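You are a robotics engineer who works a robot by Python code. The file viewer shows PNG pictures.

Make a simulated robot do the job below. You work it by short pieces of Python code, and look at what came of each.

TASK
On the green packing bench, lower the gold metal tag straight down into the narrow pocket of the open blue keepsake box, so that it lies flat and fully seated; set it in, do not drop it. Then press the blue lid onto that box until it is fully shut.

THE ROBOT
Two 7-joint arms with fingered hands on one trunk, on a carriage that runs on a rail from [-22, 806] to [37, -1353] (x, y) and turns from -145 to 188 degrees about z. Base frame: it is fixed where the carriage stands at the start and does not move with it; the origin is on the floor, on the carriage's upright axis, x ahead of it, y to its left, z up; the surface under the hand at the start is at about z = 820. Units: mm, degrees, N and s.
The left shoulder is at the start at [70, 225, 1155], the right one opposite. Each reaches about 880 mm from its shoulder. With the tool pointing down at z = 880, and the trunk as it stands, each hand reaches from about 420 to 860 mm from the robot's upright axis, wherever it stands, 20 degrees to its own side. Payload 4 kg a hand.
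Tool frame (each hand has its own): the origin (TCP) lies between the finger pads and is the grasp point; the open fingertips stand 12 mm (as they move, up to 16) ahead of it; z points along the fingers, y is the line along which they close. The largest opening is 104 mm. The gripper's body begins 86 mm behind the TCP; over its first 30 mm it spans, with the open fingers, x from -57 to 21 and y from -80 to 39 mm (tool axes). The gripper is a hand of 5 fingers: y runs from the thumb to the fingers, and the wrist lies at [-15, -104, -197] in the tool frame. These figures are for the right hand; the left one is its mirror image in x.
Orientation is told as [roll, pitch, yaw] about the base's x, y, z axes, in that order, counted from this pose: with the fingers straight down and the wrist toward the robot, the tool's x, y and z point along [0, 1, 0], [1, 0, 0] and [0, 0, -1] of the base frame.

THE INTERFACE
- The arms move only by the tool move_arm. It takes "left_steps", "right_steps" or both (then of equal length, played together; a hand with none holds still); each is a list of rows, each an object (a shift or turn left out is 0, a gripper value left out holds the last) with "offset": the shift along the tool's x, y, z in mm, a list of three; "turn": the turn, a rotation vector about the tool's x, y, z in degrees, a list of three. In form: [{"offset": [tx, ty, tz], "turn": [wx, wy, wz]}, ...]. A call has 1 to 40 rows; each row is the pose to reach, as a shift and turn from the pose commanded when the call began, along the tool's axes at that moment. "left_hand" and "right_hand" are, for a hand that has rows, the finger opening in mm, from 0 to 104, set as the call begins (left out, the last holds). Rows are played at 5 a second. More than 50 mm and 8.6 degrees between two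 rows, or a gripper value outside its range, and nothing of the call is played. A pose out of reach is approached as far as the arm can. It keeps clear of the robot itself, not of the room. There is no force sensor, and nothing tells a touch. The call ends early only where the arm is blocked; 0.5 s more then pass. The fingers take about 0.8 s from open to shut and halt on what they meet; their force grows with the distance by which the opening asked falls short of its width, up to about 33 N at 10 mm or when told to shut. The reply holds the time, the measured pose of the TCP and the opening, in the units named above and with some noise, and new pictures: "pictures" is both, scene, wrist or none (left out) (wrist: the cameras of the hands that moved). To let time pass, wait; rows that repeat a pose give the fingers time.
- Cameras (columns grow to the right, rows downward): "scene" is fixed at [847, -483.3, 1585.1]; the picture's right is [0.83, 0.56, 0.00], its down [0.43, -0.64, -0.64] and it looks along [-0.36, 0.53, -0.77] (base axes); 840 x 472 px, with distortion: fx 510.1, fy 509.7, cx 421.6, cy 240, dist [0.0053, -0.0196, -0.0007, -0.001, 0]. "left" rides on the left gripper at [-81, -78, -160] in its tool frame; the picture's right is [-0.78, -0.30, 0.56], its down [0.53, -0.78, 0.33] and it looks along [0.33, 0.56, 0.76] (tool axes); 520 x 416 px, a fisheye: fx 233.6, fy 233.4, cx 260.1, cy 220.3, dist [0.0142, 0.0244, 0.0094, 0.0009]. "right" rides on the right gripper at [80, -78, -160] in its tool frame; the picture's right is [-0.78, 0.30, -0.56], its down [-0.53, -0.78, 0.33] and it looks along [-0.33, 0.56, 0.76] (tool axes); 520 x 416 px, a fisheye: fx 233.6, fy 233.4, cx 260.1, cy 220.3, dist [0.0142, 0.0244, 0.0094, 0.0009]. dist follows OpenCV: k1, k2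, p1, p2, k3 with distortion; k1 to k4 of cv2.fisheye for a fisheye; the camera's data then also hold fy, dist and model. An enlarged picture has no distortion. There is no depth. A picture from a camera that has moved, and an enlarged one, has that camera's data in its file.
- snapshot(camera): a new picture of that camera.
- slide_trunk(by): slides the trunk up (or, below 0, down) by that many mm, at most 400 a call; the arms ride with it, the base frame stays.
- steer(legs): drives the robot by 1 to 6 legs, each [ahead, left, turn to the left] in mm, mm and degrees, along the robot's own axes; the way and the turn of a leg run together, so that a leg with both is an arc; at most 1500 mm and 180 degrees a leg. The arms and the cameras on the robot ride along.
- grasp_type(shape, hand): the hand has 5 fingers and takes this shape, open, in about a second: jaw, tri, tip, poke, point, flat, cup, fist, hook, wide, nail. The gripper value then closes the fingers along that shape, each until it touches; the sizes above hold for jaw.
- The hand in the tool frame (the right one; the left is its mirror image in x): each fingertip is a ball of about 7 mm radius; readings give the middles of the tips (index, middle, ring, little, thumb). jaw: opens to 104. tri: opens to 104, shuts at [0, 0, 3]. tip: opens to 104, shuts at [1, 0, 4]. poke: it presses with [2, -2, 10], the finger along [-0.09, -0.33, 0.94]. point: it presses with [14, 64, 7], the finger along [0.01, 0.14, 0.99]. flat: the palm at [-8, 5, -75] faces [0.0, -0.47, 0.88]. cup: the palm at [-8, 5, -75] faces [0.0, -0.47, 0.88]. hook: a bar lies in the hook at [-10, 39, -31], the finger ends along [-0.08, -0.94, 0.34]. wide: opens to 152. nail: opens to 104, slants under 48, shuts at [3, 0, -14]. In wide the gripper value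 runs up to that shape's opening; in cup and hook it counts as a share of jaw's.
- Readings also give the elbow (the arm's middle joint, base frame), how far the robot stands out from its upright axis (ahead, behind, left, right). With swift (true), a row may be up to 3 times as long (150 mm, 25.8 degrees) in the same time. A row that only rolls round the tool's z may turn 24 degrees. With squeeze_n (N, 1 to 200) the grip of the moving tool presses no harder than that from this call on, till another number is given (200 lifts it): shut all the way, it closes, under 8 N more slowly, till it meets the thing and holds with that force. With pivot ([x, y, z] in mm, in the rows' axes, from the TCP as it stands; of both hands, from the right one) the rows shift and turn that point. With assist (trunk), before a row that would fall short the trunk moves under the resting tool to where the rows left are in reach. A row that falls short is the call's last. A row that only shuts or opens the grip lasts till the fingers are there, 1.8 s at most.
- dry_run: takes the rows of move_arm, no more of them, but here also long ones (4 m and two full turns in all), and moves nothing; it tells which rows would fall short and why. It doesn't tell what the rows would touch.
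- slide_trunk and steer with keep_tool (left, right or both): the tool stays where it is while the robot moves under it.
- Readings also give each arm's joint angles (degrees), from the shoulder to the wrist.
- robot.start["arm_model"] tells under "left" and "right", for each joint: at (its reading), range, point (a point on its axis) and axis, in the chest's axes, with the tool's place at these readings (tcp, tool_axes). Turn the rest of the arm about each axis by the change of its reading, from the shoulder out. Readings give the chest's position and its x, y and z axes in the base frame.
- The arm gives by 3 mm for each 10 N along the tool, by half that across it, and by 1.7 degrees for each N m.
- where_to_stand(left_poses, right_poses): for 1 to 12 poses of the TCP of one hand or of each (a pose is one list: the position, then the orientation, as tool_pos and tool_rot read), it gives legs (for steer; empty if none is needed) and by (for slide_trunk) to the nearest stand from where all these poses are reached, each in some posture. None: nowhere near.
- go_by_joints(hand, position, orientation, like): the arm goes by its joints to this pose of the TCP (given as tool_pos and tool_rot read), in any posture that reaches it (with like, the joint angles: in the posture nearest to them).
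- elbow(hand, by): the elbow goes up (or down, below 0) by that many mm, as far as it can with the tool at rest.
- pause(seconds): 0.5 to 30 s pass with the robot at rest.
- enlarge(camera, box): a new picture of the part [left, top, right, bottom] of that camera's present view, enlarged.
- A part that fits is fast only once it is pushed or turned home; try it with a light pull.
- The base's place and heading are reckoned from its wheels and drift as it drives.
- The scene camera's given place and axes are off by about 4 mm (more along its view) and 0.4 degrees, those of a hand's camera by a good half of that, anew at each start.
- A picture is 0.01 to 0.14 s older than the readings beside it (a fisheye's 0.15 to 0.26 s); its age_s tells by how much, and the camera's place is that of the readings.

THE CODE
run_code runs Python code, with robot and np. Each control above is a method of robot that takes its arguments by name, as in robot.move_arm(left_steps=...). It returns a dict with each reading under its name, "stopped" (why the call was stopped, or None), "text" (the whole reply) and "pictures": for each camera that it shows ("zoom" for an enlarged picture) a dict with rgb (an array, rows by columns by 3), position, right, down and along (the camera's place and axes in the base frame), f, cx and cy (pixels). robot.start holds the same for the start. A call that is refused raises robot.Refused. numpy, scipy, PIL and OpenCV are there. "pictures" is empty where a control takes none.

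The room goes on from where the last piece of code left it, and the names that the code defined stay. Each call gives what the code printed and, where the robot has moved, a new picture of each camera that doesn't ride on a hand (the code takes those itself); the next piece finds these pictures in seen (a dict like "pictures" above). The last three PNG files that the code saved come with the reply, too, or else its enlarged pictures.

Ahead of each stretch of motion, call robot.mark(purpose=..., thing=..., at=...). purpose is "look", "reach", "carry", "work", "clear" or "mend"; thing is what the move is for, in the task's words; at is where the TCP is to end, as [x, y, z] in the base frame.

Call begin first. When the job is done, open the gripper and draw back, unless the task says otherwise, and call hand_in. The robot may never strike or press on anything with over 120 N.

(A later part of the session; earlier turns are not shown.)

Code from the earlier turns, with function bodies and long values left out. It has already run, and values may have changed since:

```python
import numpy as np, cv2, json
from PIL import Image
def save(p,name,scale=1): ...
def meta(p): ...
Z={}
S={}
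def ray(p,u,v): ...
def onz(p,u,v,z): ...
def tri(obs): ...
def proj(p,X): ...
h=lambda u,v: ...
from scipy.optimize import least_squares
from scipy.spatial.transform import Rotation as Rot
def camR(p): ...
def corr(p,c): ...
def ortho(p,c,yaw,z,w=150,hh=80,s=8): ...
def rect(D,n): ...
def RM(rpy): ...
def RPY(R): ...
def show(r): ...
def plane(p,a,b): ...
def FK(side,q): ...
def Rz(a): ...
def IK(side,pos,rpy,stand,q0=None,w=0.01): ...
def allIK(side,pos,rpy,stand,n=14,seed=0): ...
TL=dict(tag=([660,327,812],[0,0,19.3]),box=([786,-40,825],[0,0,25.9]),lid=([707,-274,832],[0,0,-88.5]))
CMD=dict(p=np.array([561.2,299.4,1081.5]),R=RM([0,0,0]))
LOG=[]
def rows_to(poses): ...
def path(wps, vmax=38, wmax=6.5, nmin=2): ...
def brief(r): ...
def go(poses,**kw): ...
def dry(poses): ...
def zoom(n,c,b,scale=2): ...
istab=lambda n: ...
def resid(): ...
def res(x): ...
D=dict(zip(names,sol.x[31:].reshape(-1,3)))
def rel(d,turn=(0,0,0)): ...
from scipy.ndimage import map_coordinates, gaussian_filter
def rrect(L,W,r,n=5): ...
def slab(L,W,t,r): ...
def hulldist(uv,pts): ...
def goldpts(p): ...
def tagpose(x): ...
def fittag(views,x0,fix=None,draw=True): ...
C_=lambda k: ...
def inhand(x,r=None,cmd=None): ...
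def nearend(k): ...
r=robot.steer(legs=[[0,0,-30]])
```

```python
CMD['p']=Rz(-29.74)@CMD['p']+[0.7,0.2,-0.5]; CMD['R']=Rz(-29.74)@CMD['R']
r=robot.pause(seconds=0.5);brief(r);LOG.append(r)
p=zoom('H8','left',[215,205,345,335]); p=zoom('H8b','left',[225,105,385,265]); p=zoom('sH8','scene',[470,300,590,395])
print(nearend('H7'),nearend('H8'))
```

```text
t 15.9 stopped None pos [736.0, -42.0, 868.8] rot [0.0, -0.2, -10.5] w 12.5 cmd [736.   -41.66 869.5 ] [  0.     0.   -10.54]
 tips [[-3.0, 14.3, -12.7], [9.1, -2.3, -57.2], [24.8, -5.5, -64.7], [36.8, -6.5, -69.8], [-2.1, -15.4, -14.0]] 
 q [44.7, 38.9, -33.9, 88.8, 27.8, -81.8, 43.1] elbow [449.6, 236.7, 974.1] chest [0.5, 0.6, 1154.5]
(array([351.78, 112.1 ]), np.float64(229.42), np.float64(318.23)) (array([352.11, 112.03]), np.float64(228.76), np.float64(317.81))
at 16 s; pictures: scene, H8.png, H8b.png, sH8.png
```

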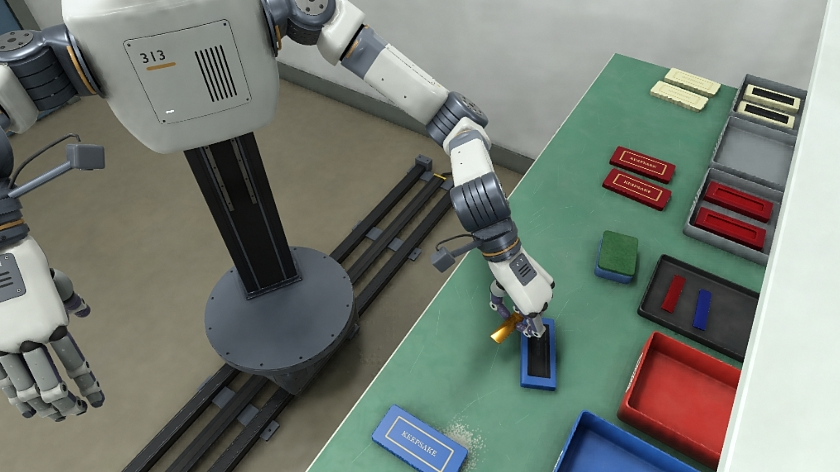

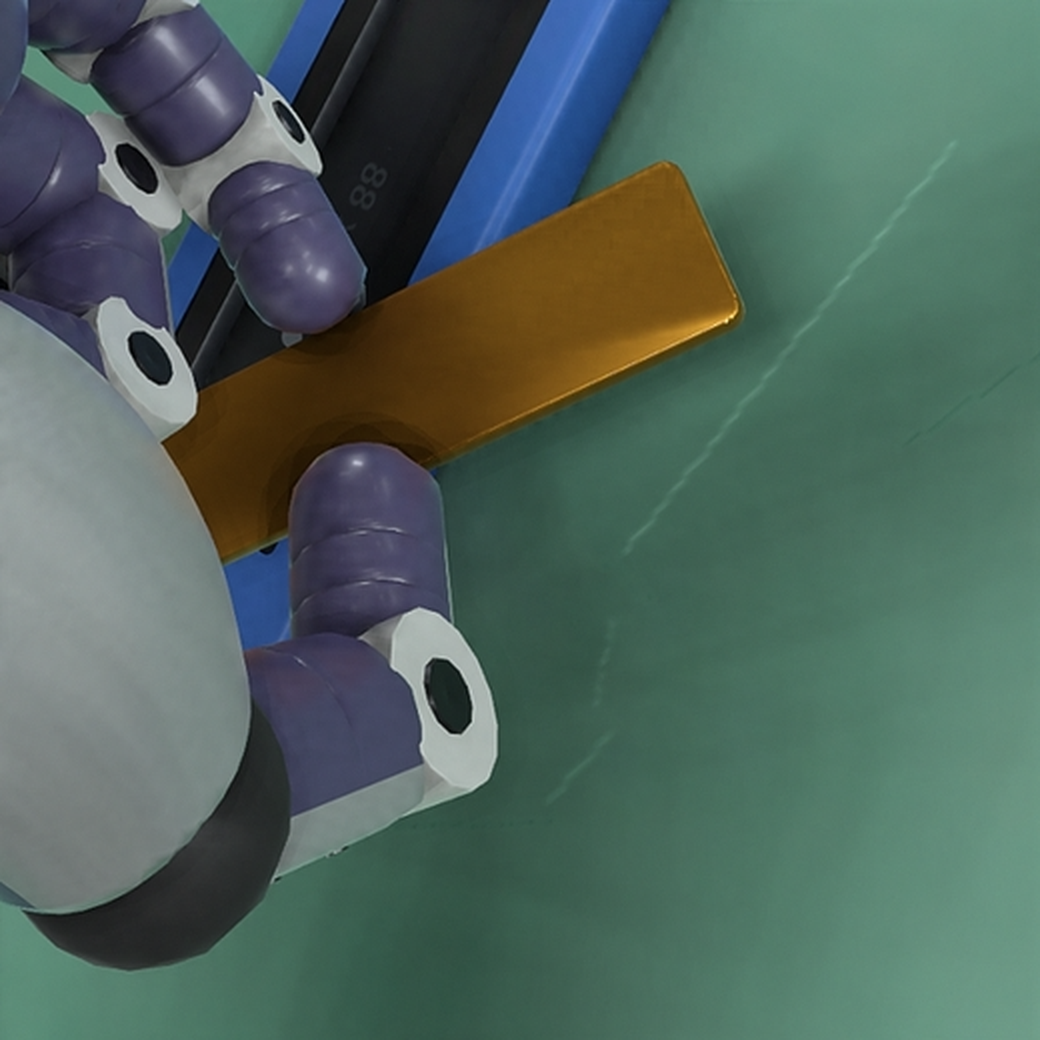

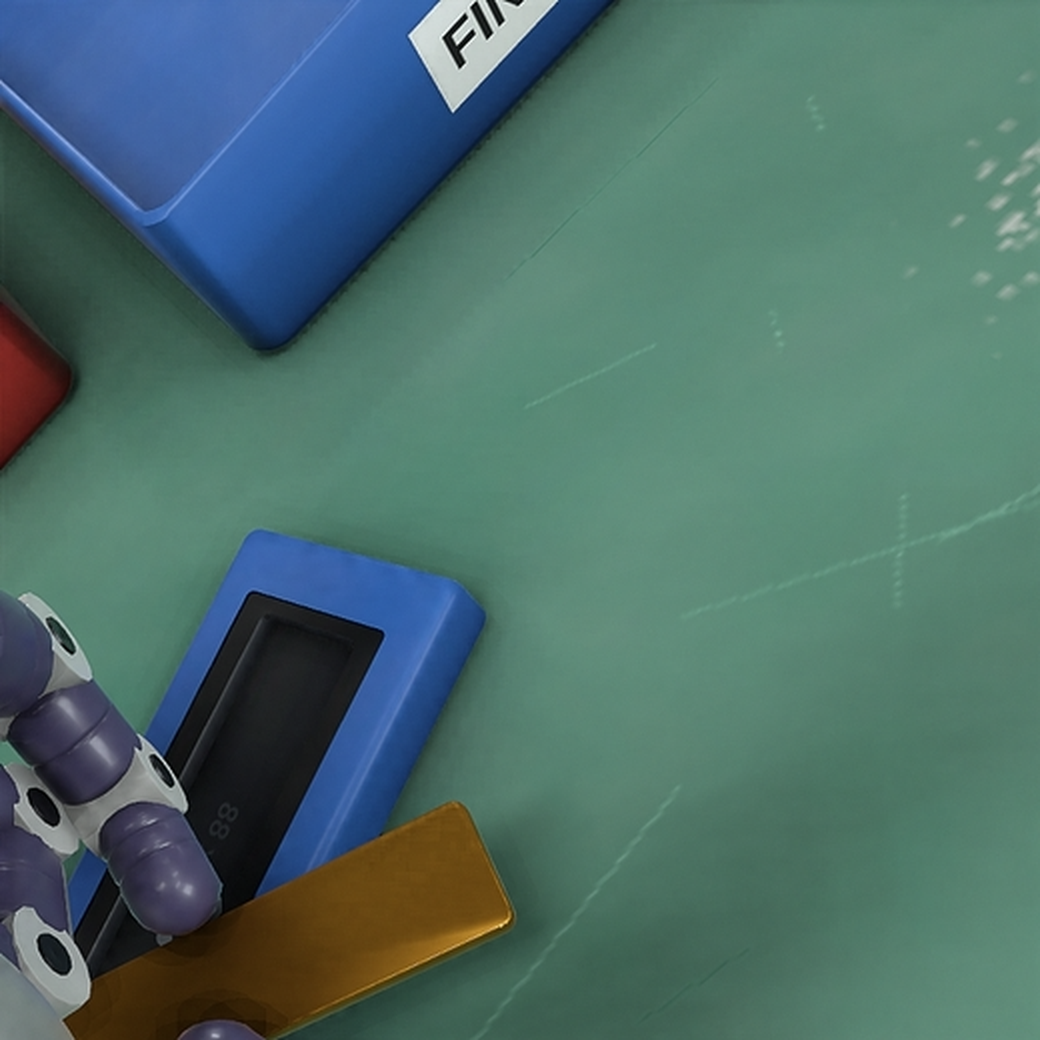

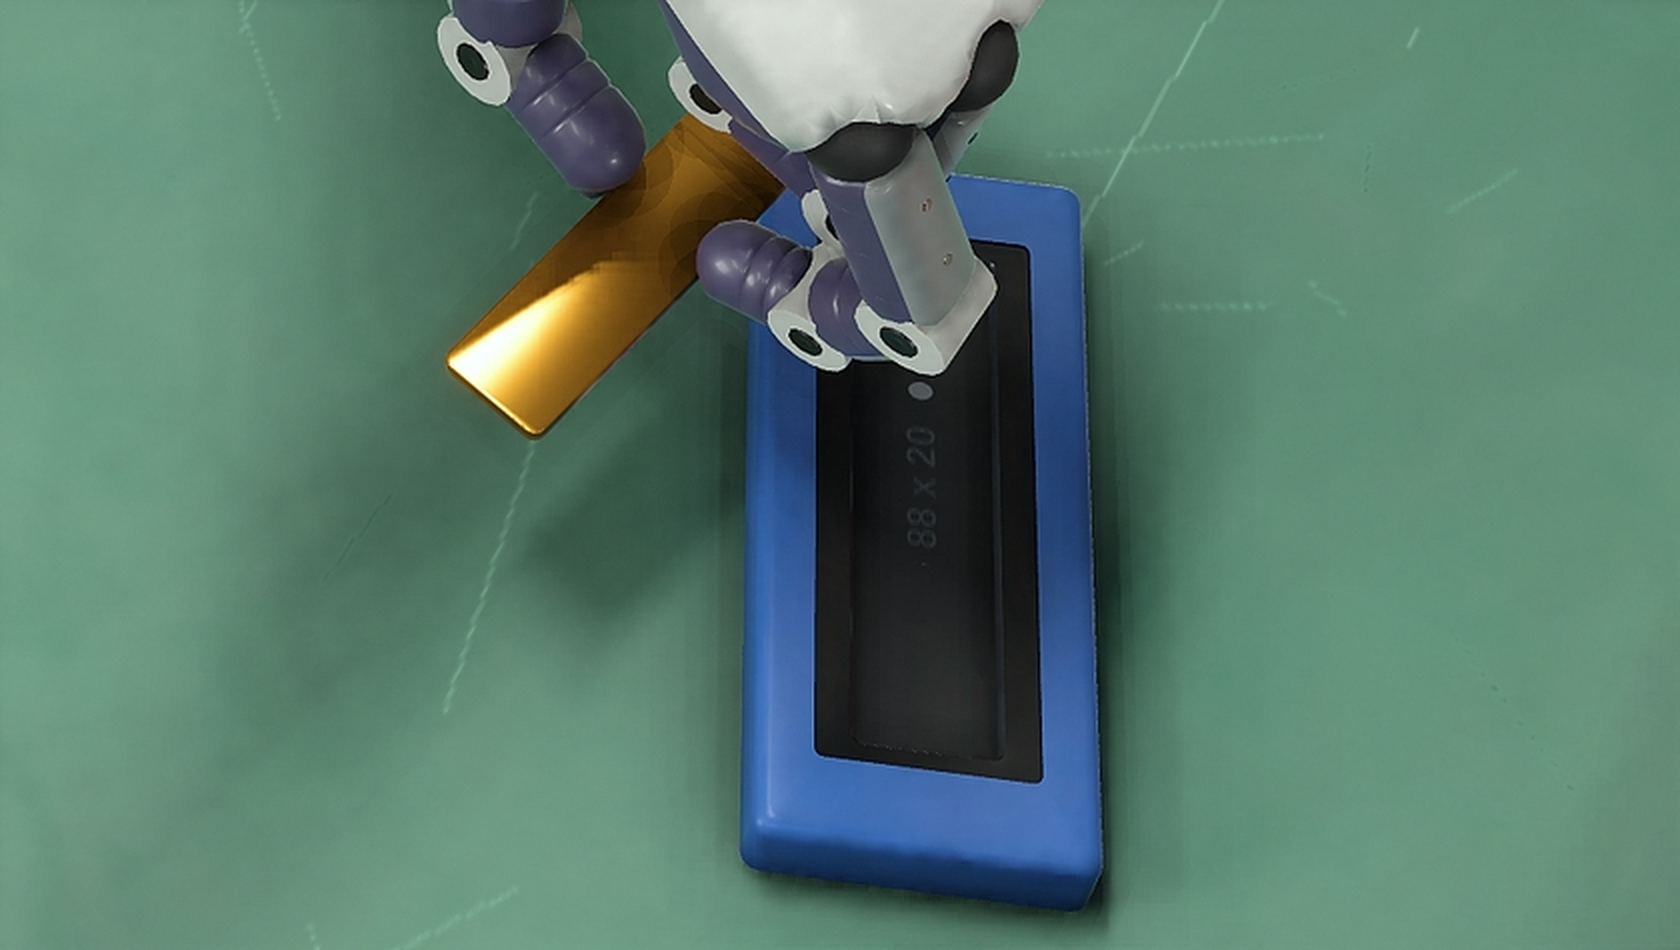

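```python
def goldpts(p):
    im=cv2.GaussianBlur(p['rgb'].astype(float),(0,0),0.5); R,G,B=im[...,0],im[...,1],im[...,2]
    g=(R-B)/(R+G+B+30)
    m=(g>0.13).astype(np.uint8); n,lab,st_,_=cv2.connectedComponentsWithStats(m); m=(lab==1+np.argmax(st_[1:,4])).astype(np.uint8)
    c=max(cv2.findContours(m,cv2.RETR_EXTERNAL,cv2.CHAIN_APPROX_NONE)[0],key=len)[:,0].astype(float)
    tg=np.roll(c,-4,0)-np.roll(c,4,0); nr=np.c_[-tg[:,1],tg[:,0]]; nr/=np.linalg.norm(nr,axis=1,keepdims=True)+1e-9
    if np.mean(np.sum(nr*(c-c.mean(0)),1))<0: nr=-nr
    out=[];s=np.arange(-2.5,3.01,.25)
    for a,b in zip(c[::2],nr[::2]):
        q=a+s[:,None]*b; col=np.array([map_coordinates(im[...,k],[q[:,1],q[:,0]],order=1,mode='nearest') for k in range(3)]).T
        ci,co=col[0],col[-1]
        if co[2]>co[1]*1.08 and co[0]>co[1]*.95: continue   # purple finger
        if co.min()>110 and np.ptp(co)<25: continue          # white finger part
        d=co-ci; v=(col-ci)@d/(d@d+1e-9); i=np.where((v[:-1]<.5)&(v[1:]>=.5))[0]
        if len(i): i=i[-1]; out.append(a+b*(s[i]+.25*(.5-v[i])/(v[i+1]-v[i])))
    return np.array(out)
HOBS={'H2':[('t1',612,798),('t2',470,49),('t3',812,401)],
      'H7':[('t1',655,801),('t2',516,94),('t3',843,431)],
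      'H8':[('t5',626,553),('t6',954,143),('ins0',268,556)],
      'H8b':[('ins2',249,590),('ins3',385,631),('t6',680,787)]}
GP={k:goldpts(Z[k]) for k in ['tag','Ltag','H2','sH2','H7','sH7','H8','sH8']}
def campose(q): return np.array(q['position']),np.array([q['right'],q['down'],q['along']]).T
def wcorr(p,c):   # correction in world axes about the camera centre
    q=dict(p);R=Rot.from_rotvec(np.radians(c[3:6])).as_matrix()@camR(p)
    q['position']=np.array(p['position'])+c[:3];q['right'],q['down'],q['along']=R.T;return q
def unpack(x):
    dims=[x[0],x[1],x[2],x[3]]; flat=(np.array([x[4],x[5],x[6]]),RM([0,0,x[7]]))
    Q={k:C_(k) for k in ['tag','sH2','sH7','sH8']}
    Q['Ltag']=wcorr(C_('Ltag'),x[8:14]);Q['H2']=wcorr(C_('H2'),x[14:20]);Q['H7']=wcorr(C_('H7'),x[20:26]);Q['H8']=wcorr(C_('H8'),x[26:32]);Q['H8b']=wcorr(C_('H8b'),x[26:32])
    t8=(x[32:35],RM(x[35:38])); o8,R8=campose(Q['H8']);o7,R7=campose(Q['H7'])
    t7=(o7+R7@R8.T@(t8[0]-o8),R7@R8.T@t8[1])
    return dims,Q,{'tag':flat,'Ltag':flat,'H2':flat,'sH2':flat,'H7':t7,'sH7':t7,'H8':t8,'sH8':t8}
def dists(x):
    dims,Q,TP=unpack(x);M=slab(*dims)
    return {k:hulldist(proj(Q[k],TP[k][0]+M@TP[k][1].T),GP[k]) for k in GP}
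def f(x):
    dims,Q,TP=unpack(x);d=dists(x);r=[d[k][keep[k]]*0.3 for k in GP]
    for k,L in HOBS.items():
        for n,u,v in L: r.append((proj(Q[k],D[n])[0]-h(u,v))/1.5)
    r+=[x[8:14]/[.3,.3,.3,.03,.03,.03],x[14:20]/[1,1,1,.1,.1,.1],x[20:26]/[1,1,1,.1,.1,.1],x[26:32]/[5,5,1,.1,.1,.5],[(x[3]-1.6)/.3,(x[6]-x[2]-819.05)/.3]]
    return np.concatenate(r)
x=np.r_[88,20,2.8,1.6,659,327.5,821.7,19.15,np.zeros(24),735,-41,876,4,0,-14.5]
keep={k:np.ones(len(GP[k]),bool) for k in GP}
for fs,th in [(2,10),(1,4),(.5,2),(.3,1.5),(.3,1.5)]:
    x=least_squares(f,x,loss='soft_l1',f_scale=fs,max_nfev=30).x;d=dists(x);keep={k:abs(d[k])<th for k in GP}
print({k:(round(float(d[k][keep[k]].std()),2),int(keep[k].sum()),len(d[k])) for k in GP})
print('dims',x[:4],'flat',x[4:8]);print(x[8:32].reshape(4,6));print('tag8',x[32:38])
dims,Q,TP=unpack(x)
for k,L in HOBS.items(): print(k,[(n,(proj(Q[k],D[n])[0]-h(u,v)).round(1).tolist()) for n,u,v in L])
def overlay(q,polys,name=None,crop=None):
    im=cv2.resize(q['rgb'].astype(np.uint8),None,fx=2,fy=2,interpolation=cv2.INTER_CUBIC)
    for P_,col in polys: cv2.polylines(im,[((proj(q,P_)*2+.5)*16).astype(np.int32)],True,col,1,cv2.LINE_AA,4)
    if crop: im=im[crop[1]:crop[3],crop[0]:crop[2]]
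    if name: Image.fromarray(im).save(name)
    return im
M=slab(*dims)
for k in ['H8','sH8','sH7']:
    W=TP[k][0]+M@TP[k][1].T; overlay(Q[k],[(W[:20],(255,0,0)),(W[20:],(0,255,255)),(np.array([D['ins%d'%i] for i in range(4)]),(255,255,0))],'fit'+k+'.png')
X8=x.copy()
```

```text
{'tag': (0.23, 292, 293), 'Ltag': (0.21, 320, 329), 'H2': (0.42, 257, 274), 'sH2': (0.29, 366, 373), 'H7': (0.8, 232, 257), 'sH7': (0.35, 309, 332), 'H8': (0.73, 217, 238), 'sH8': (0.49, 124, 125)}
dims [87.88 19.73  2.74  1.9 ] flat [658.99 327.75 821.65  19.05]
[[-0.06  0.05 -0.08  0.    0.01  0.  ]
 [ 0.25 -0.1  -0.97 -0.04 -0.    0.07]
 [-0.13 -0.52  0.16  0.    0.   -0.06]
 [-0.1  -0.55 -0.11 -0.11  0.03  0.32]]
tag8 [733.14 -41.91 876.13   6.28  -0.82 -12.92]
H2 [('t1', [-1.1, -0.0]), ('t2', [-1.0, 0.3]), ('t3', [-2.0, 0.0])]
H7 [('t1', [0.3, -0.0]), ('t2', [-1.9, -0.3]), ('t3', [-1.9, -0.2])]
H8 [('t5', [2.2, 0.5]), ('t6', [5.9, -0.4]), ('ins0', [3.6, 0.1])]
H8b [('ins2', [3.5, -0.7]), ('ins3', [3.7, 0.2]), ('t6', [3.9, -0.2])]
at 16 s; pictures: fitH8.png, fitsH8.png, fitsH7.png
```

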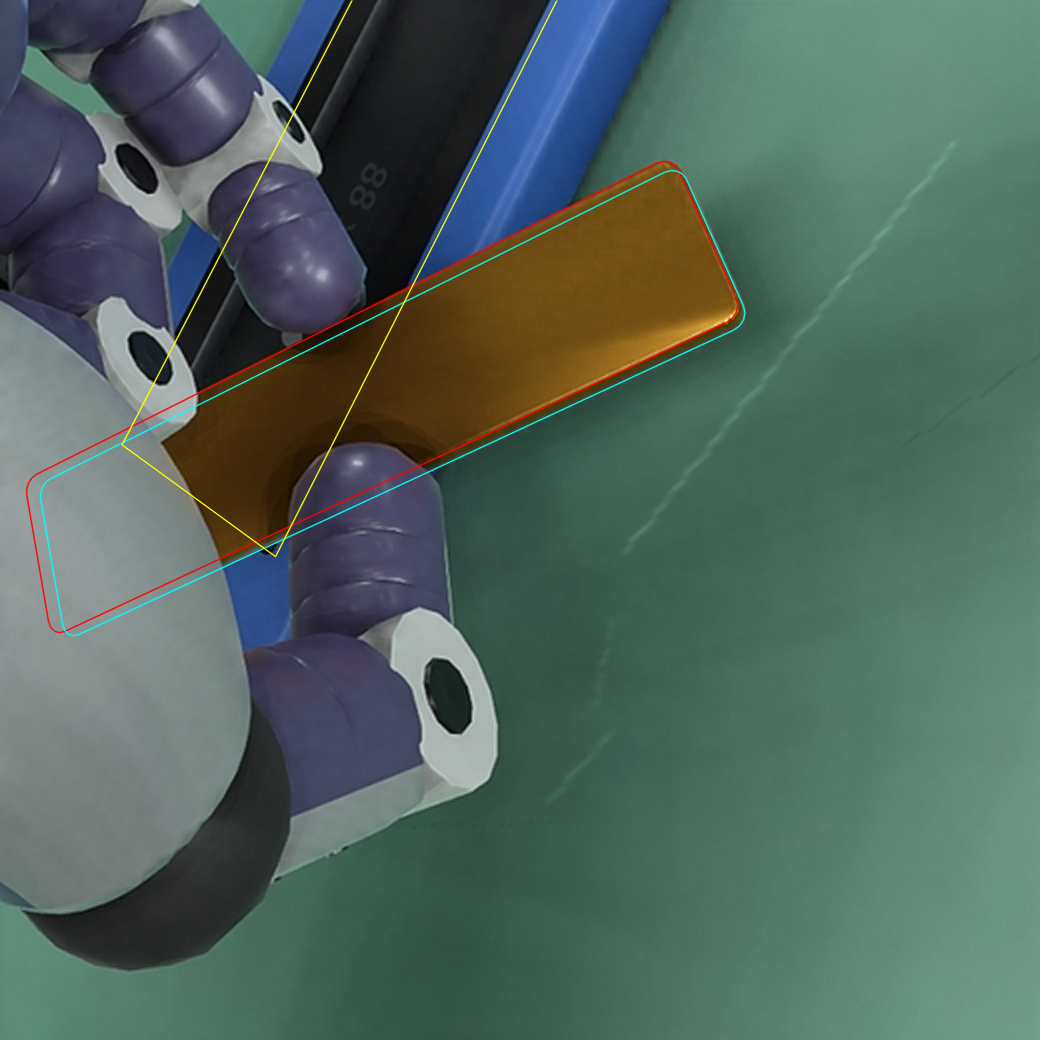

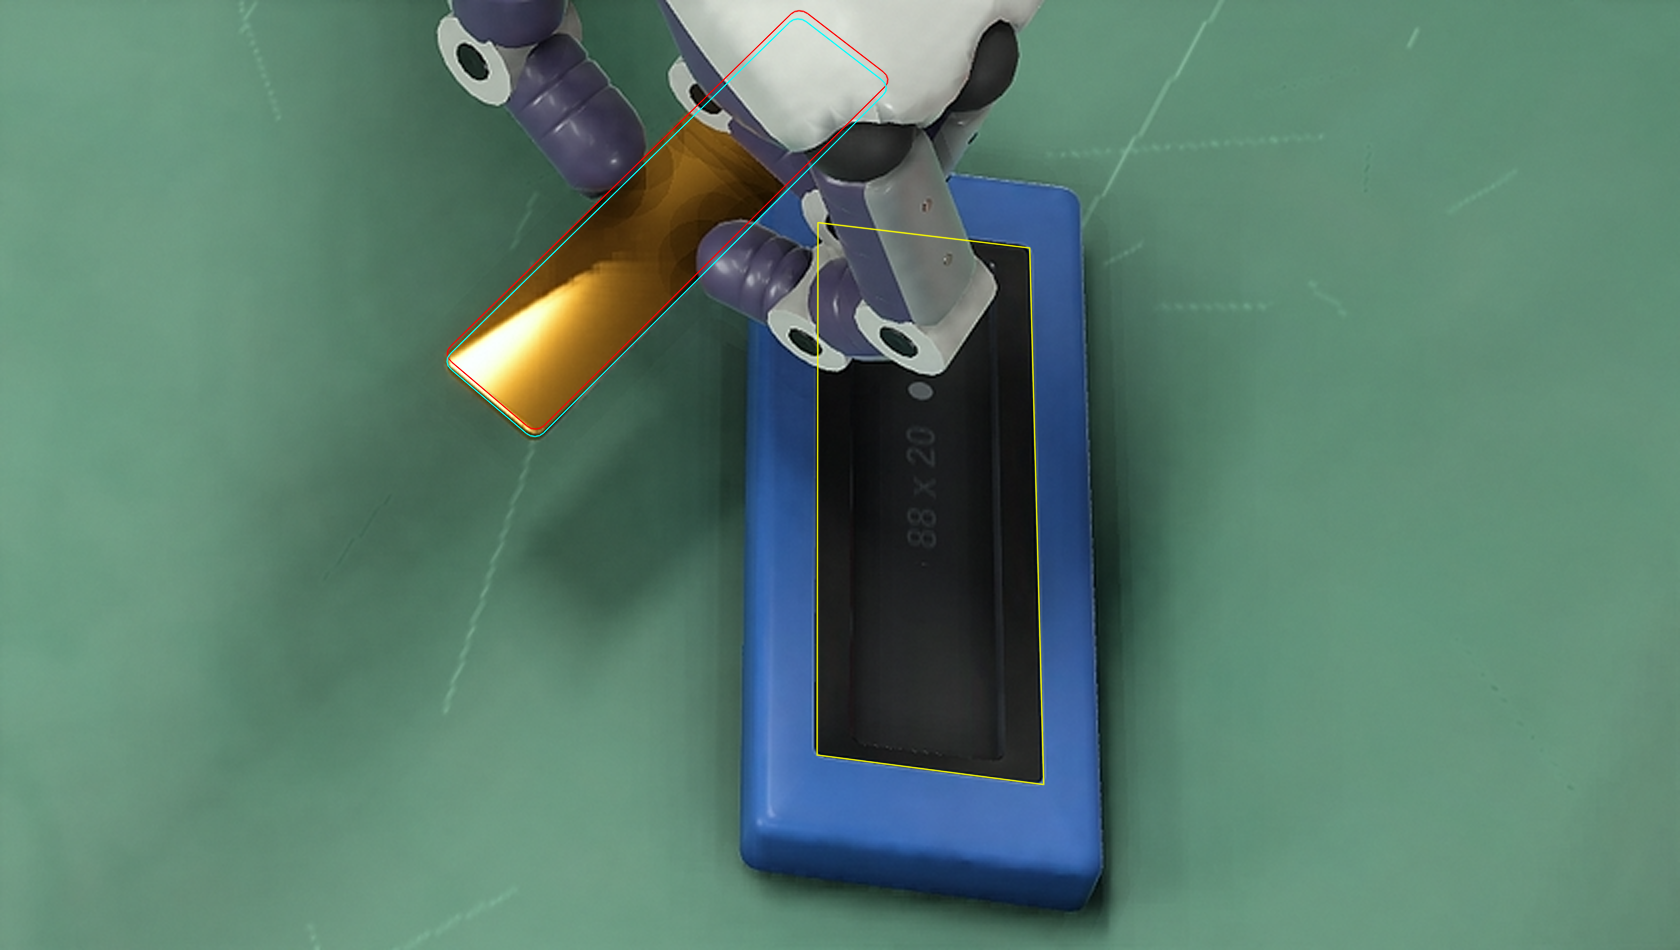

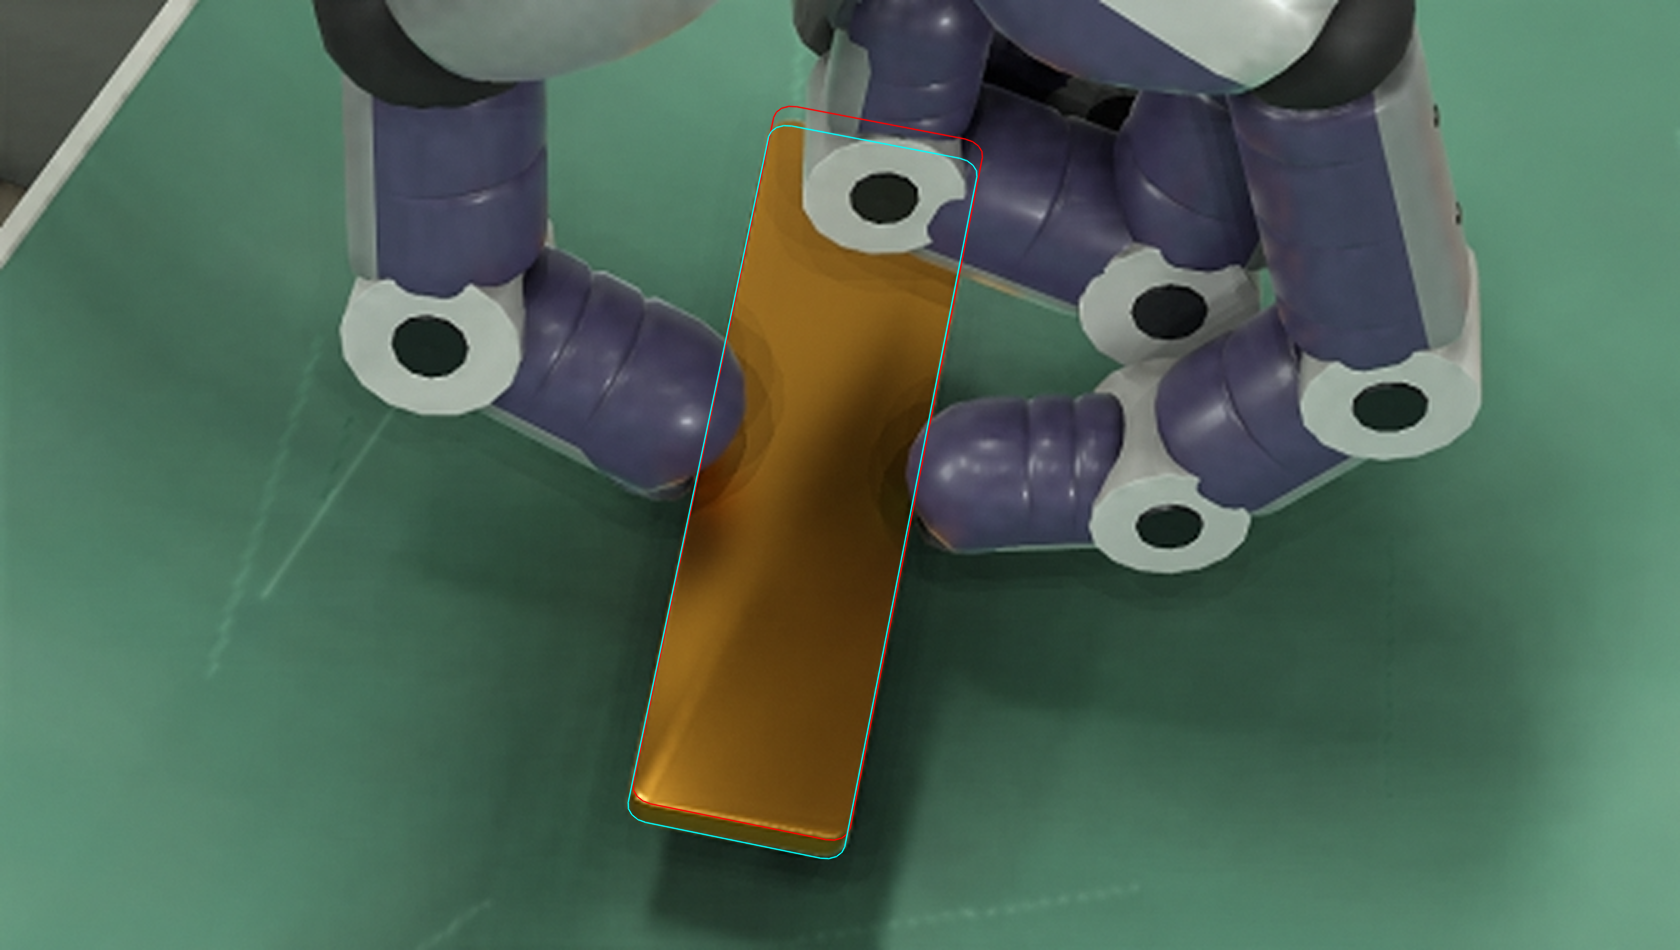

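```python
def fitpair(hk,sk,x0,obs,prior=(5,5,1,.1,.1,.5),link=None,extra=(),far=None,wobs=1.0):
    gh,gs=goldpts(Z[hk]),goldpts(Z[sk]);M=slab(*dims);x=np.r_[x0,np.zeros(6)];qs=C_(sk)
    w=np.ones(len(gs))
    if far is not None: w[far(gs)]=4
    def d(x):
        W=x[:3]+M@RM(x[3:6]).T; return hulldist(proj(wcorr(C_(hk),x[6:]),W),gh),hulldist(proj(qs,W),gs)
    kh,ks=np.ones(len(gh),bool),np.ones(len(gs),bool)
    def f(x):
        a,b=d(x);r=[a[kh]*.2,(b*w)[ks]*.2,x[6:]/np.array(prior)]
        for k,L in obs.items():
            for n,u,v in L: r.append((proj(wcorr(C_(k),x[6:]),D[n])[0]-h(u,v))*wobs)
        if link is not None:
            o,Rc=campose(wcorr(C_(hk),x[6:])); r+=[((x[:3]-o)@Rc-link[0])/.5,np.degrees(Rot.from_matrix((Rc@link[1]).T@RM(x[3:6])).as_rotvec())/[3,.7,.7]]
        return np.concatenate(r)
    for fs,th in [(2,12),(1,5),(.5,2.5),(.5,1.5)]:
        x=least_squares(f,x,loss='soft_l1',f_scale=fs,max_nfev=40).x;a,b=d(x);kh=abs(a)<th;ks=(abs(b)<th)|(w>1)
    qh=wcorr(C_(hk),x[6:]);o,Rc=campose(qh)
    print(hk,'tag',x[:6],'cam',x[6:],'rms',a[kh].std().round(2),kh.mean().round(2),b[ks].std().round(2),ks.mean().round(2))
    print('   ',[(n,(proj(wcorr(C_(k),x[6:]),D[n])[0]-h(u,v)).round(1).tolist()) for k,L in obs.items() for n,u,v in L])
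    return x,((x[:3]-o)@Rc,Rc.T@RM(x[3:6]))
x7,L7=fitpair('H7','sH7',[657,327,839.5,4,2,16],{'H7':HOBS['H7']},prior=(1,1,1,.1,.1,.1),far=lambda g:(g[:,1]<64)&(g[:,0]>388)&(g[:,0]<399))
x8,L8=fitpair('H8','sH8',X8[32:38],{'H8':HOBS['H8'],'H8b':HOBS['H8b']},link=L7)
print(L7[0],L8[0],np.degrees(Rot.from_matrix(L7[1].T@L8[1]).as_rotvec()))
print('in hand',inhand(x8[:6]))
c=rect(D,'ins');print(c)
ims=[ortho(q,c[0],c[3],c[0][2],w=110,hh=44,s=12) for q in [C_('box2'),C_('Lbox'),C_('Rbox')]]
im=np.vstack(ims); im=(255*np.clip(im/130.,0,1)**0.9).astype(np.uint8)
Image.fromarray(im).save('o.png')
```

```text
H7 tag [657.47 326.82 839.54   5.26  -1.75  16.31] cam [ 0.02 -0.34 -0.09 -0.02 -0.02  0.05] rms 0.31 0.91 0.32 0.95
    [('t1', [0.4, 0.2]), ('t2', [-1.3, -0.8]), ('t3', [-1.3, -0.1])]
H8 tag [732.92 -42.65 875.7    6.32  -0.55 -13.08] cam [-0.94 -1.39 -0.17 -0.04  0.04  0.15] rms 0.36 0.98 0.58 0.76
    [('t5', [-1.4, 0.1]), ('t6', [1.0, -0.7]), ('ins0', [0.7, 0.3]), ('ins2', [0.6, -0.0]), ('ins3', [0.4, 0.7]), ('t6', [0.1, -0.4])]
[  0.05  32.73 186.16] [ -0.46  32.44 186.32] [ 1.32  1.22 -0.2 ]
in hand (array([-1.53, -2.84, -6.2 ]), array([-0.69,  6.3 ,  2.51]))
(array([785.77, -39.53, 833.84]), np.float64(98.70059017898473), np.float64(35.78376997157462), np.float64(115.93425321479727), np.float64(25.787051384582316))
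at 16 s; pictures: o.png
```

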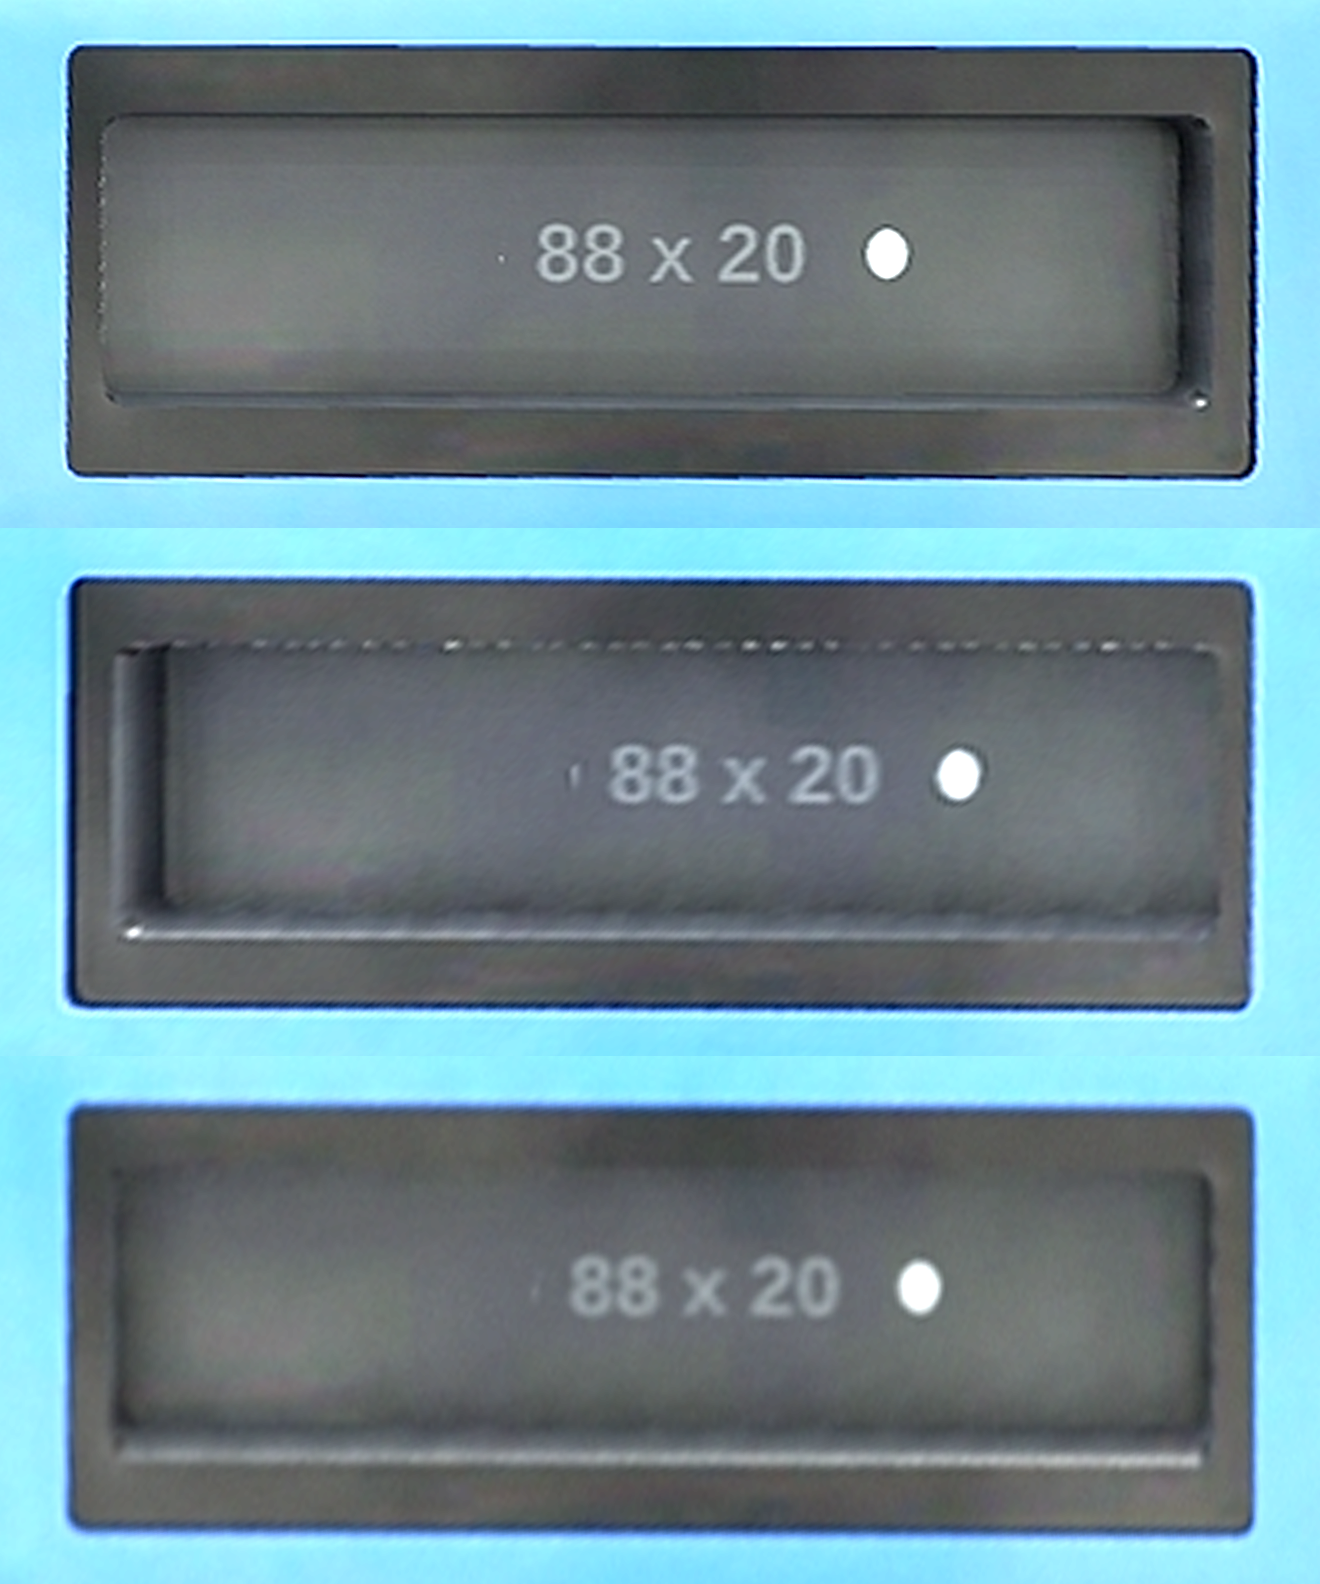

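```python
BOXC=rect(D,'ins')[0];BOXYAW=25.88
def longyaw(R): return np.degrees(np.arctan2(R[1,0],R[0,0]))-90
def aim(xt,pos,yaw):
    dy=yaw-longyaw(RM(xt[3:6]));Rd=Rz(dy)
    return np.array(pos)+Rd@(CMD['p']-xt[:3]),Rd@CMD['R']
Rb_=RM([0,0,BOXYAW])
p,R=aim(x8,BOXC+Rb_@[-0.7,0,0]+[0,0,12.3],BOXYAW-0.3);print(p,RPY(R));yw=RPY(R)[2]
P=path([[p[0]-4,p[1],p[2]+16,0,0,yw-3],[*p,0,0,yw]],vmax=14,wmax=5.5)
dry(P)
robot.mark(purpose='carry',thing='gold metal tag',at=p.round(1).tolist())
r=go(P)
r=robot.pause(seconds=0.5);brief(r);LOG.append(r)
p=zoom('H9','left',[215,205,345,335]); p=zoom('H9b','left',[215,165,395,345]); p=zoom('sH9','scene',[490,305,590,395])
print(nearend('H8'),nearend('H9'))
```

```text
[787.86 -37.47 839.94] [ 0.    0.   28.06]
10 every row is in reach
left fingertips at the last pose, as now bent (base frame): [[801.0, -33.0, 853.0], [781.0, -30.0, 896.0], [771.0, -18.0, 903.0], [764.0, -8.0, 908.0], [774.0, -47.0, 853.0]]
t 18.6 stopped None pos [787.0, -37.7, 838.8] rot [-0.1, -0.3, 28.1] w 12.5 cmd [787.86 -37.47 839.94] [ 0.    0.   28.06]
 tips [[-3.6, 14.4, -12.1], [9.1, -2.3, -57.2], [24.8, -5.5, -64.7], [36.8, -6.5, -69.8], [-2.1, -15.4, -14.0]] 
 q [52.5, 25.3, -35.1, 65.5, 7.5, -91.7, 70.8] elbow [461.1, 150.2, 977.6] chest [-0.8, 0.2, 1155.2]
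t 19.1 stopped None pos [787.1, -37.7, 838.8] rot [-0.3, -0.3, 28.1] w 12.5 cmd [787.86 -37.47 839.94] [ 0.    0.   28.06]
 tips [[-3.6, 14.4, -12.1], [9.1, -2.3, -57.2], [24.8, -5.5, -64.7], [36.8, -6.5, -69.8], [-2.1, -15.4, -14.0]] 
 q [52.5, 25.3, -35.1, 65.5, 7.5, -91.7, 70.8] elbow [461.1, 150.2, 977.6] chest [-0.8, 0.3, 1155.2]
(array([351.71, 111.05]), np.float64(228.83), np.float64(318.88)) (array([351.23, 110.99]), np.float64(226.54), np.float64(315.03))
at 19 s; pictures: scene, H9.png, H9b.png, sH9.png
```

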